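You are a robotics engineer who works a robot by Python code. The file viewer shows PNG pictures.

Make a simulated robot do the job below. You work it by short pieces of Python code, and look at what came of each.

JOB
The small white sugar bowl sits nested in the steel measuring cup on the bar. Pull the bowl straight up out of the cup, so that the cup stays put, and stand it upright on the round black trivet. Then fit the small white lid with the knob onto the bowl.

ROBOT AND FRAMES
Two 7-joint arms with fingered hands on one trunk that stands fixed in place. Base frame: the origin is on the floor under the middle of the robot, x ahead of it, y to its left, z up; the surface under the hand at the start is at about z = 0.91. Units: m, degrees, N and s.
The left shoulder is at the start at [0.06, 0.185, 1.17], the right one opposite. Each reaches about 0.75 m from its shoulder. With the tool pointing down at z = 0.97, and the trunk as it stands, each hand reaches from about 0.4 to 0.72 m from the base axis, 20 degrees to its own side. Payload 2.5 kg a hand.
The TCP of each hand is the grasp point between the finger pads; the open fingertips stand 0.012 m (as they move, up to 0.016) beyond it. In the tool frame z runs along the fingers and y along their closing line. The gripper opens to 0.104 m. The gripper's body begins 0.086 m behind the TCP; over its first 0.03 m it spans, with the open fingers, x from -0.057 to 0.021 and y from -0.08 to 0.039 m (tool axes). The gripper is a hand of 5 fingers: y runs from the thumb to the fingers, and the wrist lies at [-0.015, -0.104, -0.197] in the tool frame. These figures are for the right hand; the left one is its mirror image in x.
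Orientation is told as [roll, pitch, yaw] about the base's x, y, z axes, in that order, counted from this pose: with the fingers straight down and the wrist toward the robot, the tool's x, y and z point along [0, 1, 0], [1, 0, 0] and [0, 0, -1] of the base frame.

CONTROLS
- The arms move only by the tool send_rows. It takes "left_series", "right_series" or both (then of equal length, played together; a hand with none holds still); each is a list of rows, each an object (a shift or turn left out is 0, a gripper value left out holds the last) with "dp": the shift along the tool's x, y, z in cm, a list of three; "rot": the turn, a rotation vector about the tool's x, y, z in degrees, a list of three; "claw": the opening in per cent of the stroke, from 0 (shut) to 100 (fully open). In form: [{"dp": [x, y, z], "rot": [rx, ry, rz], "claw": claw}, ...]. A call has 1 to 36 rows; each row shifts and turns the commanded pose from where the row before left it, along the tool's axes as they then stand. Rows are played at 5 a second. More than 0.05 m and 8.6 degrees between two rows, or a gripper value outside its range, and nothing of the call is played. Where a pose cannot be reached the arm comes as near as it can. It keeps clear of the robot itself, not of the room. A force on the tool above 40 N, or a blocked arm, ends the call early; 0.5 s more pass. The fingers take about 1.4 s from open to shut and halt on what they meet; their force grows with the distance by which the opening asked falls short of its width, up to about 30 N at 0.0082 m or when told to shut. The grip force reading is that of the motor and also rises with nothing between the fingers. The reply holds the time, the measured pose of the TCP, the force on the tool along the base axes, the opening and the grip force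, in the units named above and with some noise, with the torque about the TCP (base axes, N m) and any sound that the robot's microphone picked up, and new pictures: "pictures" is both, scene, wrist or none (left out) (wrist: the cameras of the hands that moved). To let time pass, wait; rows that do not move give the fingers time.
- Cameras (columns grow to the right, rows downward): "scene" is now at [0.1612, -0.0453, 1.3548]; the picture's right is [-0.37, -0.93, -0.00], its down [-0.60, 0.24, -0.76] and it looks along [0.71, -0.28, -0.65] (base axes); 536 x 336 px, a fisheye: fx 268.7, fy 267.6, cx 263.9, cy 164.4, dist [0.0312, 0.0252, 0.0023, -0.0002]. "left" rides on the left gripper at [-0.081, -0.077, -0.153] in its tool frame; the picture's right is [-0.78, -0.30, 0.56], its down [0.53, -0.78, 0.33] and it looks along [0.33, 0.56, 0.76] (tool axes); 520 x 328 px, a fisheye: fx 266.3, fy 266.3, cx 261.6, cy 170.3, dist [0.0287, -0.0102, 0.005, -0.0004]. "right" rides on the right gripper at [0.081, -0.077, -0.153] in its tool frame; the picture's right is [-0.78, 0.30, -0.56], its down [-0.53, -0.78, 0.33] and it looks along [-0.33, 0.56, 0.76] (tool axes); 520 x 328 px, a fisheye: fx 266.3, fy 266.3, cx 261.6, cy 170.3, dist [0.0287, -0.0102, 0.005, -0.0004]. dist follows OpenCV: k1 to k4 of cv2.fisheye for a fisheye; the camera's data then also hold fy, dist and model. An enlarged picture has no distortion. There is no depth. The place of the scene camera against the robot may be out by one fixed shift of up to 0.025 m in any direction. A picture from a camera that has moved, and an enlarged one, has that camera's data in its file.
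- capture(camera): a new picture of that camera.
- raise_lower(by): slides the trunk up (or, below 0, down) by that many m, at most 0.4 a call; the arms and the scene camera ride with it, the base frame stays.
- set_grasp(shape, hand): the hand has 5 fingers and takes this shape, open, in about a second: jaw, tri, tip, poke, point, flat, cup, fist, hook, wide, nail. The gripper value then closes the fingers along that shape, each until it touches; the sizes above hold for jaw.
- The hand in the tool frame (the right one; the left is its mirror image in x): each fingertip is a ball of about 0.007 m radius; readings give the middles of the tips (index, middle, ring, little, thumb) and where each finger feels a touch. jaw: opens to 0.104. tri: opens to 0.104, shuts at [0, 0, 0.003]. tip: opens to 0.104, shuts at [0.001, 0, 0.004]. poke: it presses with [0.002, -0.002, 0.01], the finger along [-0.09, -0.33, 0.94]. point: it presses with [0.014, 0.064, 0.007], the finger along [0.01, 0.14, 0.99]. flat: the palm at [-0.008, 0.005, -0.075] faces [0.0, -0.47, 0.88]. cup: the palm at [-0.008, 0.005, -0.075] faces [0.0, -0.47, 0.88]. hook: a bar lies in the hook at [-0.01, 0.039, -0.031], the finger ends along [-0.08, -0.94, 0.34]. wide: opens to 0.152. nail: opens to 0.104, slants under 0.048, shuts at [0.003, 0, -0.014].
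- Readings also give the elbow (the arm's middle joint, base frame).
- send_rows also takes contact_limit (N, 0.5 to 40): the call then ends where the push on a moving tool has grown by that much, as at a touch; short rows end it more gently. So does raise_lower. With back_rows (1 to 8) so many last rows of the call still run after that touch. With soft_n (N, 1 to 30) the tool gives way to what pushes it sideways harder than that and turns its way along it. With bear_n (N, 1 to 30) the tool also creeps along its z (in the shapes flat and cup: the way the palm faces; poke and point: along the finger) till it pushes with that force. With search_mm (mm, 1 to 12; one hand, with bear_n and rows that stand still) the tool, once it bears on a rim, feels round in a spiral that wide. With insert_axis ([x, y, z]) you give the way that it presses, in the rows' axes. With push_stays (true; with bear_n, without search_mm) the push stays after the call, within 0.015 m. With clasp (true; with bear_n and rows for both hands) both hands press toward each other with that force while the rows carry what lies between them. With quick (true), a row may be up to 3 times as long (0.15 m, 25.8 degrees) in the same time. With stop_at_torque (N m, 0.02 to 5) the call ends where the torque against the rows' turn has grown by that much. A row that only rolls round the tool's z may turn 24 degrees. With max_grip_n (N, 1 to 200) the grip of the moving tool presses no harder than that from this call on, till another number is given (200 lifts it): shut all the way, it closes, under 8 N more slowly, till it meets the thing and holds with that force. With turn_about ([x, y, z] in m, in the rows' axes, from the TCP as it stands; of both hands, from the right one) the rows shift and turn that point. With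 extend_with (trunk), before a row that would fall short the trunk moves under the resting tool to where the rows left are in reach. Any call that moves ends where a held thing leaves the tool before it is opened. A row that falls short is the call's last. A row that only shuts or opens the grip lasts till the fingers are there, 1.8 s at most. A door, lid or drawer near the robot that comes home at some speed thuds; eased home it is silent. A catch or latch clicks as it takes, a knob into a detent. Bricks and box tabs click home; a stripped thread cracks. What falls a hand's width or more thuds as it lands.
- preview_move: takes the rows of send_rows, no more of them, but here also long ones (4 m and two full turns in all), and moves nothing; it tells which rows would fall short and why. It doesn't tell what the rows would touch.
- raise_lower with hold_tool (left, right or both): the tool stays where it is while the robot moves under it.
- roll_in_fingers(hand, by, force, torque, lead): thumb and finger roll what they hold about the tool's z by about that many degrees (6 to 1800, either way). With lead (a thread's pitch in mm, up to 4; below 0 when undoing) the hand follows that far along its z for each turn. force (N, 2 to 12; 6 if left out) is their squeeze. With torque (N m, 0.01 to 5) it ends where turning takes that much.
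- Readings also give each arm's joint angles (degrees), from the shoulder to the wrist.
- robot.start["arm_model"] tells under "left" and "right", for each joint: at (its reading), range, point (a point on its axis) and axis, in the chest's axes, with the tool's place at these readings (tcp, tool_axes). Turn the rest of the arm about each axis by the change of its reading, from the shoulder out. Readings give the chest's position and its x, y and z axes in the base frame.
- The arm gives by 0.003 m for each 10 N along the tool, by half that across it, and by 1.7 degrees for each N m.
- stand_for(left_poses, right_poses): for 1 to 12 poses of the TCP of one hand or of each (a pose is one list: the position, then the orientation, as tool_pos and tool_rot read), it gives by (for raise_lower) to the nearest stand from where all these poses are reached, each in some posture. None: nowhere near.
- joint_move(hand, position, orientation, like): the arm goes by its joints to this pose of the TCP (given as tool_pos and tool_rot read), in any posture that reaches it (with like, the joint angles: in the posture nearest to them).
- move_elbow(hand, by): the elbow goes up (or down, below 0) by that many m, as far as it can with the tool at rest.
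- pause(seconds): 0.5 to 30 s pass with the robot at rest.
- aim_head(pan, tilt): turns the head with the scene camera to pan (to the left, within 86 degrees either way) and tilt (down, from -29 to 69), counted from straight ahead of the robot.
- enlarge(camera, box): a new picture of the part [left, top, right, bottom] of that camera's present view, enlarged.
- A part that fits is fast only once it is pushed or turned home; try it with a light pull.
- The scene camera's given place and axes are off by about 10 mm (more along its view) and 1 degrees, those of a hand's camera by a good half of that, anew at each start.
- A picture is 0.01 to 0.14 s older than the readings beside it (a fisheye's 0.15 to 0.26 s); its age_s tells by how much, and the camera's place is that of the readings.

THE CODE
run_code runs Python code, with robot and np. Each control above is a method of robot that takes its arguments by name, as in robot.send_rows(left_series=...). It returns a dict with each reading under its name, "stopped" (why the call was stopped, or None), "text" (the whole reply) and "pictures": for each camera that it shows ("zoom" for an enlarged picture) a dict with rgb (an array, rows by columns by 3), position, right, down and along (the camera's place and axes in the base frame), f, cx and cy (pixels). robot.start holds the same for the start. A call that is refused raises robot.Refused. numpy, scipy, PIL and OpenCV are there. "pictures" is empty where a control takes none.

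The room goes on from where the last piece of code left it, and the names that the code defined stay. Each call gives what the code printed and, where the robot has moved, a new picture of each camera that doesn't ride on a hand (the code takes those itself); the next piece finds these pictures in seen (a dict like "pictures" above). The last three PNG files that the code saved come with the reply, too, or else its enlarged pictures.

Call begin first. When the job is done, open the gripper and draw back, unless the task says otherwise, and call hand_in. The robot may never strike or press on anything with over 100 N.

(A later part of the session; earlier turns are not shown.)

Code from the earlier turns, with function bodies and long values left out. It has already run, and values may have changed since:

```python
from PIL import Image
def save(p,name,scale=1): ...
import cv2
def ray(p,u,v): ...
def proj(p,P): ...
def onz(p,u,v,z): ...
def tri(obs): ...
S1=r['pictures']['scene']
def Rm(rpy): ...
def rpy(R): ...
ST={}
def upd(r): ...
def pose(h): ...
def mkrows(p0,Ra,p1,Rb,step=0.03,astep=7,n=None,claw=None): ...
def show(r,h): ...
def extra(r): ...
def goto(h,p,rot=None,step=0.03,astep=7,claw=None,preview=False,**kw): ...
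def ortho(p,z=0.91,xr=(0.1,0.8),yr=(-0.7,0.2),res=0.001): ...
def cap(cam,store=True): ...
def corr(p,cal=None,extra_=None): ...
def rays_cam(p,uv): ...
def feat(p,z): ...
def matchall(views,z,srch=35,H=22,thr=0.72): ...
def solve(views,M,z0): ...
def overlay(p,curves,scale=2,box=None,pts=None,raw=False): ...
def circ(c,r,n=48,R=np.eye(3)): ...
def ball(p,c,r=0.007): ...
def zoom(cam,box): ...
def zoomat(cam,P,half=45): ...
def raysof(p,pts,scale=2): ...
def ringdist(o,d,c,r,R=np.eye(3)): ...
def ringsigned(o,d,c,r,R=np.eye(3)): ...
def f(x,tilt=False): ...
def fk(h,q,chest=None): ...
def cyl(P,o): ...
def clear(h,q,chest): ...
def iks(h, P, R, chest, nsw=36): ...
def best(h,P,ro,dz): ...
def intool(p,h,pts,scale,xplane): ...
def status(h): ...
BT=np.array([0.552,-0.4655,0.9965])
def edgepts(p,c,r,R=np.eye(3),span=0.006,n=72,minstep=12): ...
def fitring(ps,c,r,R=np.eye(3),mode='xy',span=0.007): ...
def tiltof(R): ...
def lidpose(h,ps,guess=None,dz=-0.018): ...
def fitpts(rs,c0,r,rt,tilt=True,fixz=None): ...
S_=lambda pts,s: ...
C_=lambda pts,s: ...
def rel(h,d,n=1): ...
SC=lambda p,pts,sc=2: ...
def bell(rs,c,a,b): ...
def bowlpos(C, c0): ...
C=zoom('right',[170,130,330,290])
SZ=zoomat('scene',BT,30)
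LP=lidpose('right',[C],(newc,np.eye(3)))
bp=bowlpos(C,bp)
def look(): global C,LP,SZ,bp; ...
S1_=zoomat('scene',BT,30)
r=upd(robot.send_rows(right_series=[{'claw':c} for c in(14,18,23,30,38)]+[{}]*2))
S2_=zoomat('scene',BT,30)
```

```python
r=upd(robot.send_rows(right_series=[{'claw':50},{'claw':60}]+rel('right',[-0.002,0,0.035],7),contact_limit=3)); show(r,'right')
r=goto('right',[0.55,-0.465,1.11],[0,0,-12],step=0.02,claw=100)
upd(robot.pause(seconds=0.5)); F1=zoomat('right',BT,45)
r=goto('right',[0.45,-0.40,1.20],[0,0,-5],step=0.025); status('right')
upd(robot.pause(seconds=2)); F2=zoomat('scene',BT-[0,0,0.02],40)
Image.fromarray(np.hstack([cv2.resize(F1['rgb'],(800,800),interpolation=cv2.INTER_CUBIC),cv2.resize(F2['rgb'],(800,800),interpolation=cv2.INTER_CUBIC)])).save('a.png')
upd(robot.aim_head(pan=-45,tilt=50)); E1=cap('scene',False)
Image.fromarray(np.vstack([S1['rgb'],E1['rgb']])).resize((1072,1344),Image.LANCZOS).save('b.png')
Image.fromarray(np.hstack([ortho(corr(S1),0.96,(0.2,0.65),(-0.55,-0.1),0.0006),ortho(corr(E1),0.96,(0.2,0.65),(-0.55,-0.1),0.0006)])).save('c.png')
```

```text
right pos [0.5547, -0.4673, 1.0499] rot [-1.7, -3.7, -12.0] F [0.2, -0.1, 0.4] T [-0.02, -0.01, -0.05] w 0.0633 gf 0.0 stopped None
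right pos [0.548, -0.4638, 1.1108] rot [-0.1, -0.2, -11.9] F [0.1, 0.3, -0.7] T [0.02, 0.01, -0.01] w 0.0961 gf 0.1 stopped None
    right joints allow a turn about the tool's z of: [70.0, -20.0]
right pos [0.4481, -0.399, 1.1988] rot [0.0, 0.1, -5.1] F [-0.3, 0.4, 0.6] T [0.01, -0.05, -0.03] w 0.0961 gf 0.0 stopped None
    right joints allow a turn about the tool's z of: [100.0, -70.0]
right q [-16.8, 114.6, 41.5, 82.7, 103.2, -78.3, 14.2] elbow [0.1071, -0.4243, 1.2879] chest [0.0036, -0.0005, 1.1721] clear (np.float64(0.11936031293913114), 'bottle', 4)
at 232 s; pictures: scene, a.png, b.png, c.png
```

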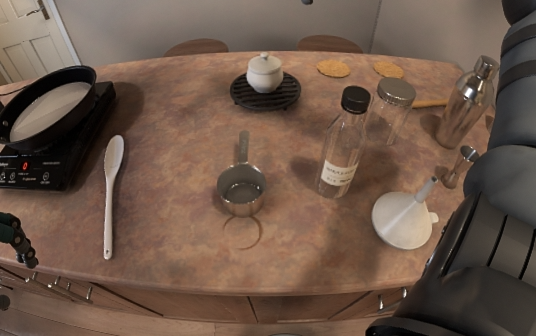

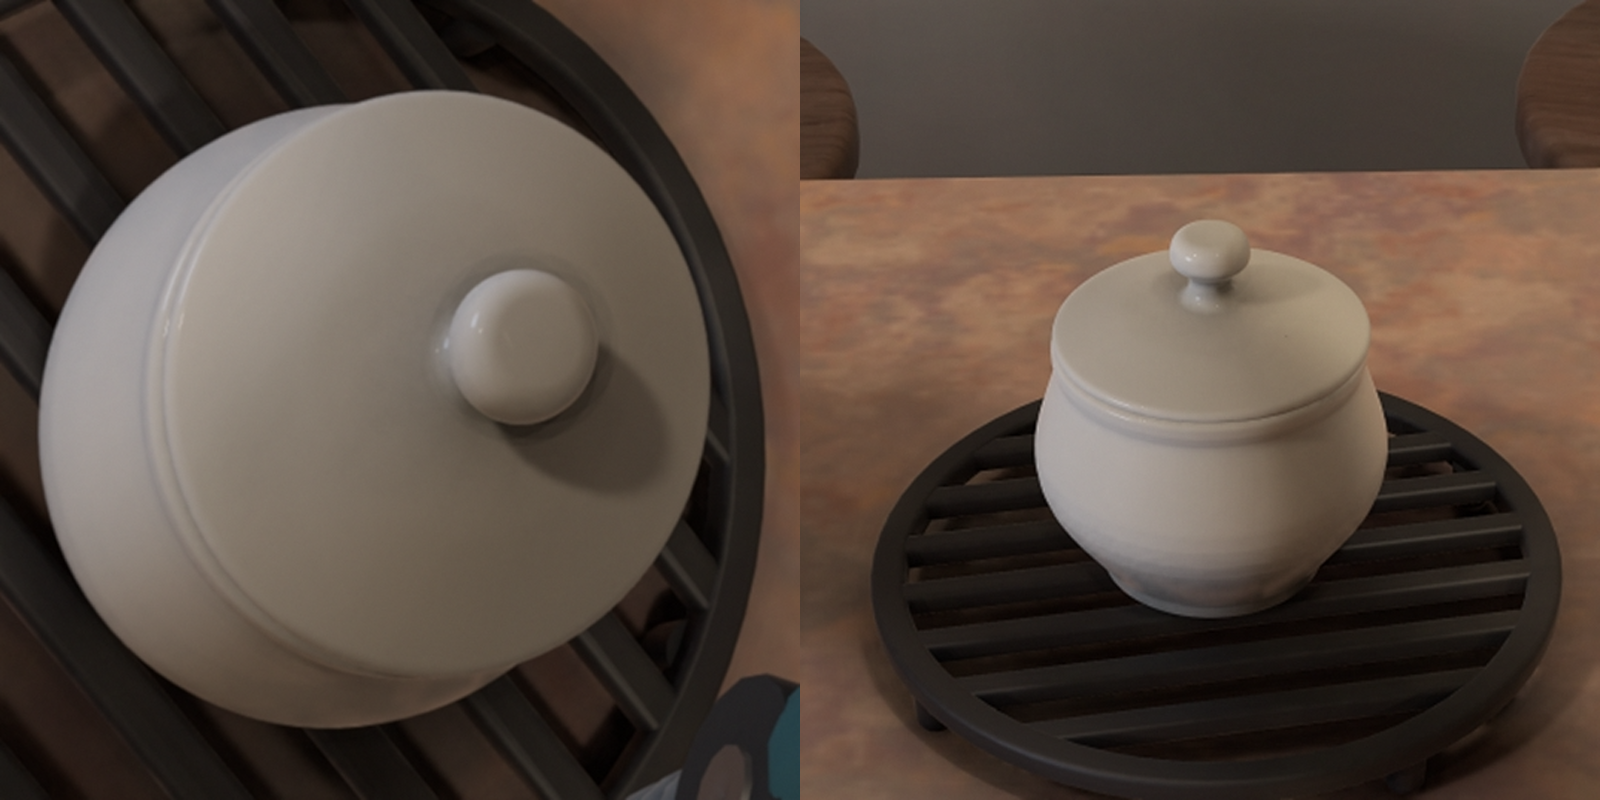

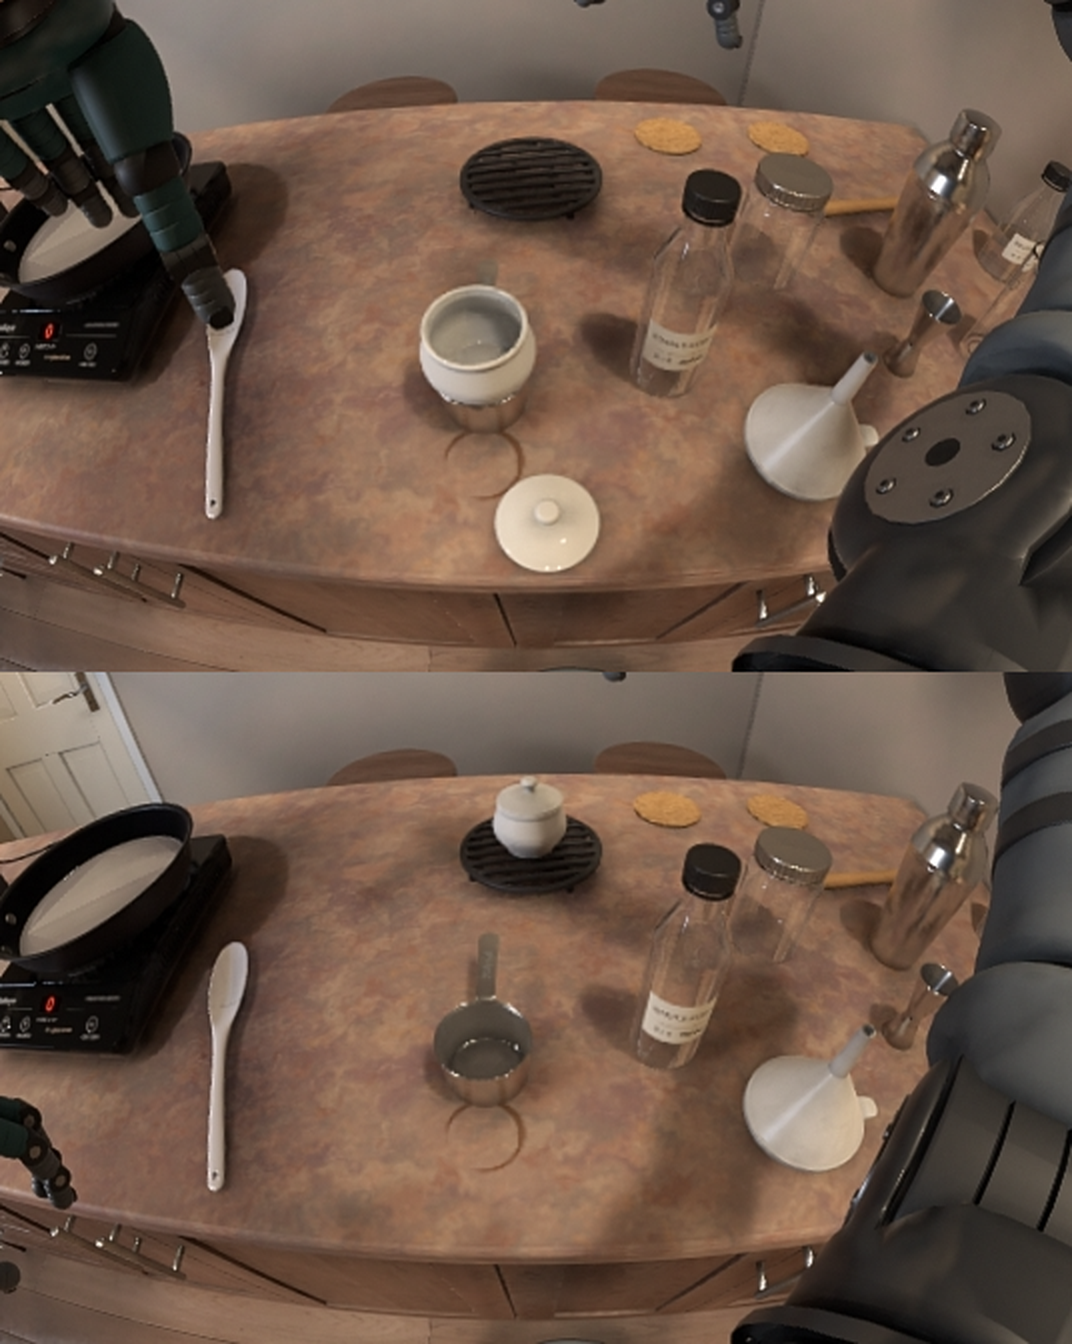

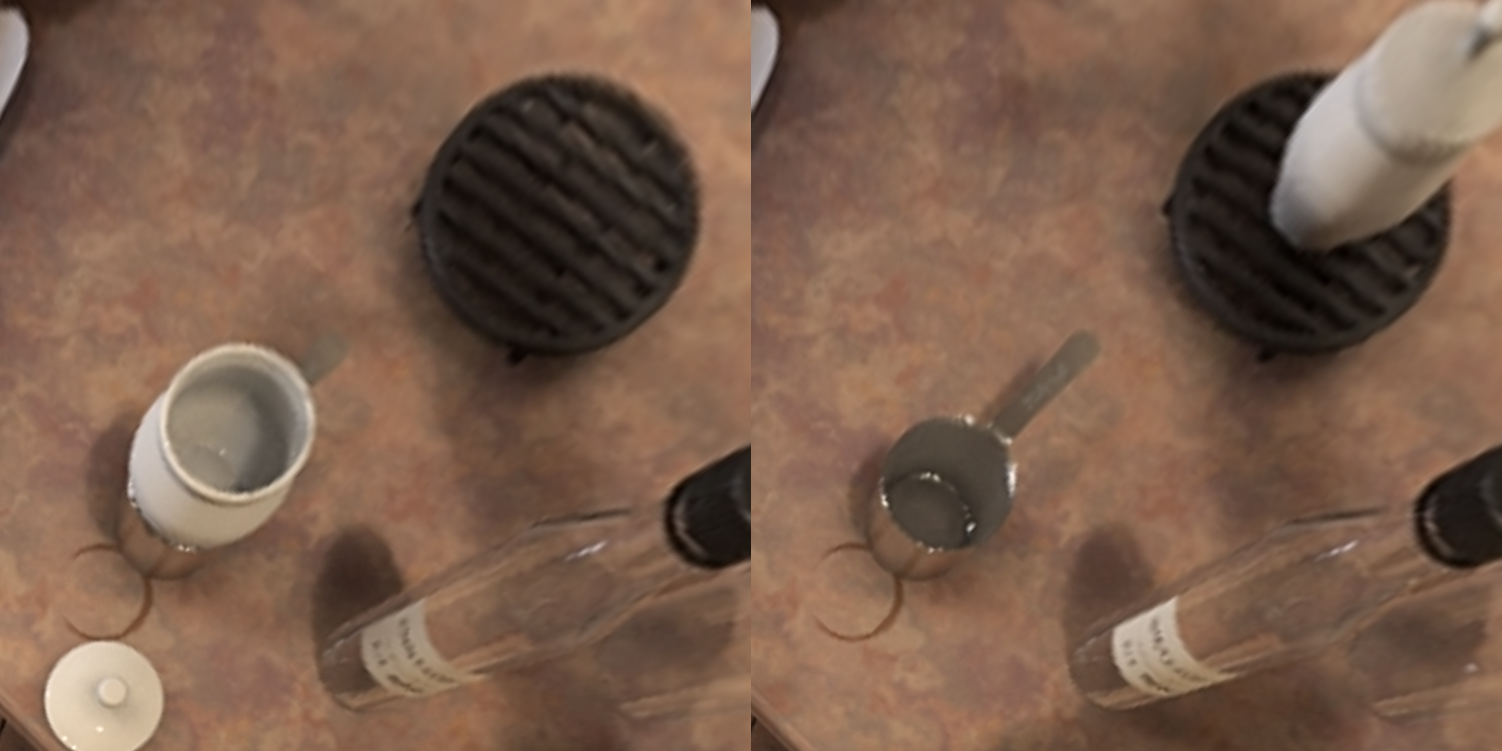

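```python
r=upd(robot.send_rows(left_series=[{'claw':100},{},{}],right_series=[{'claw':100},{},{}])); show(r,'left'); show(r,'right')
```

```text
left pos [0.3589, 0.0984, 1.0892] rot [-0.1, 0.0, -58.2] F [0.7, -0.5, 0.6] T [-0.01, 0.0, -0.02] w 0.1031 gf 0.0 stopped None
right pos [0.4486, -0.3994, 1.1984] rot [0.0, 0.4, -5.2] F [-0.6, -0.4, -0.6] T [0.0, 0.0, 0.01] w 0.0961 gf 0.1 stopped None
at 236 s; pictures: scene
```

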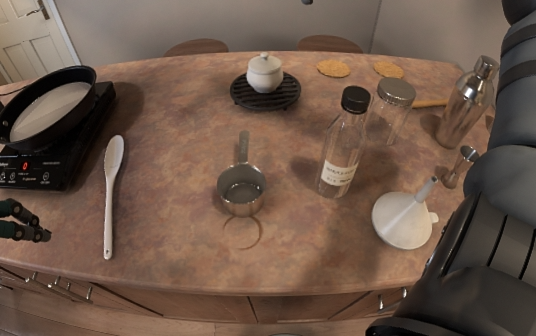

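Request:
hand_in()

```text
Handed in.
```

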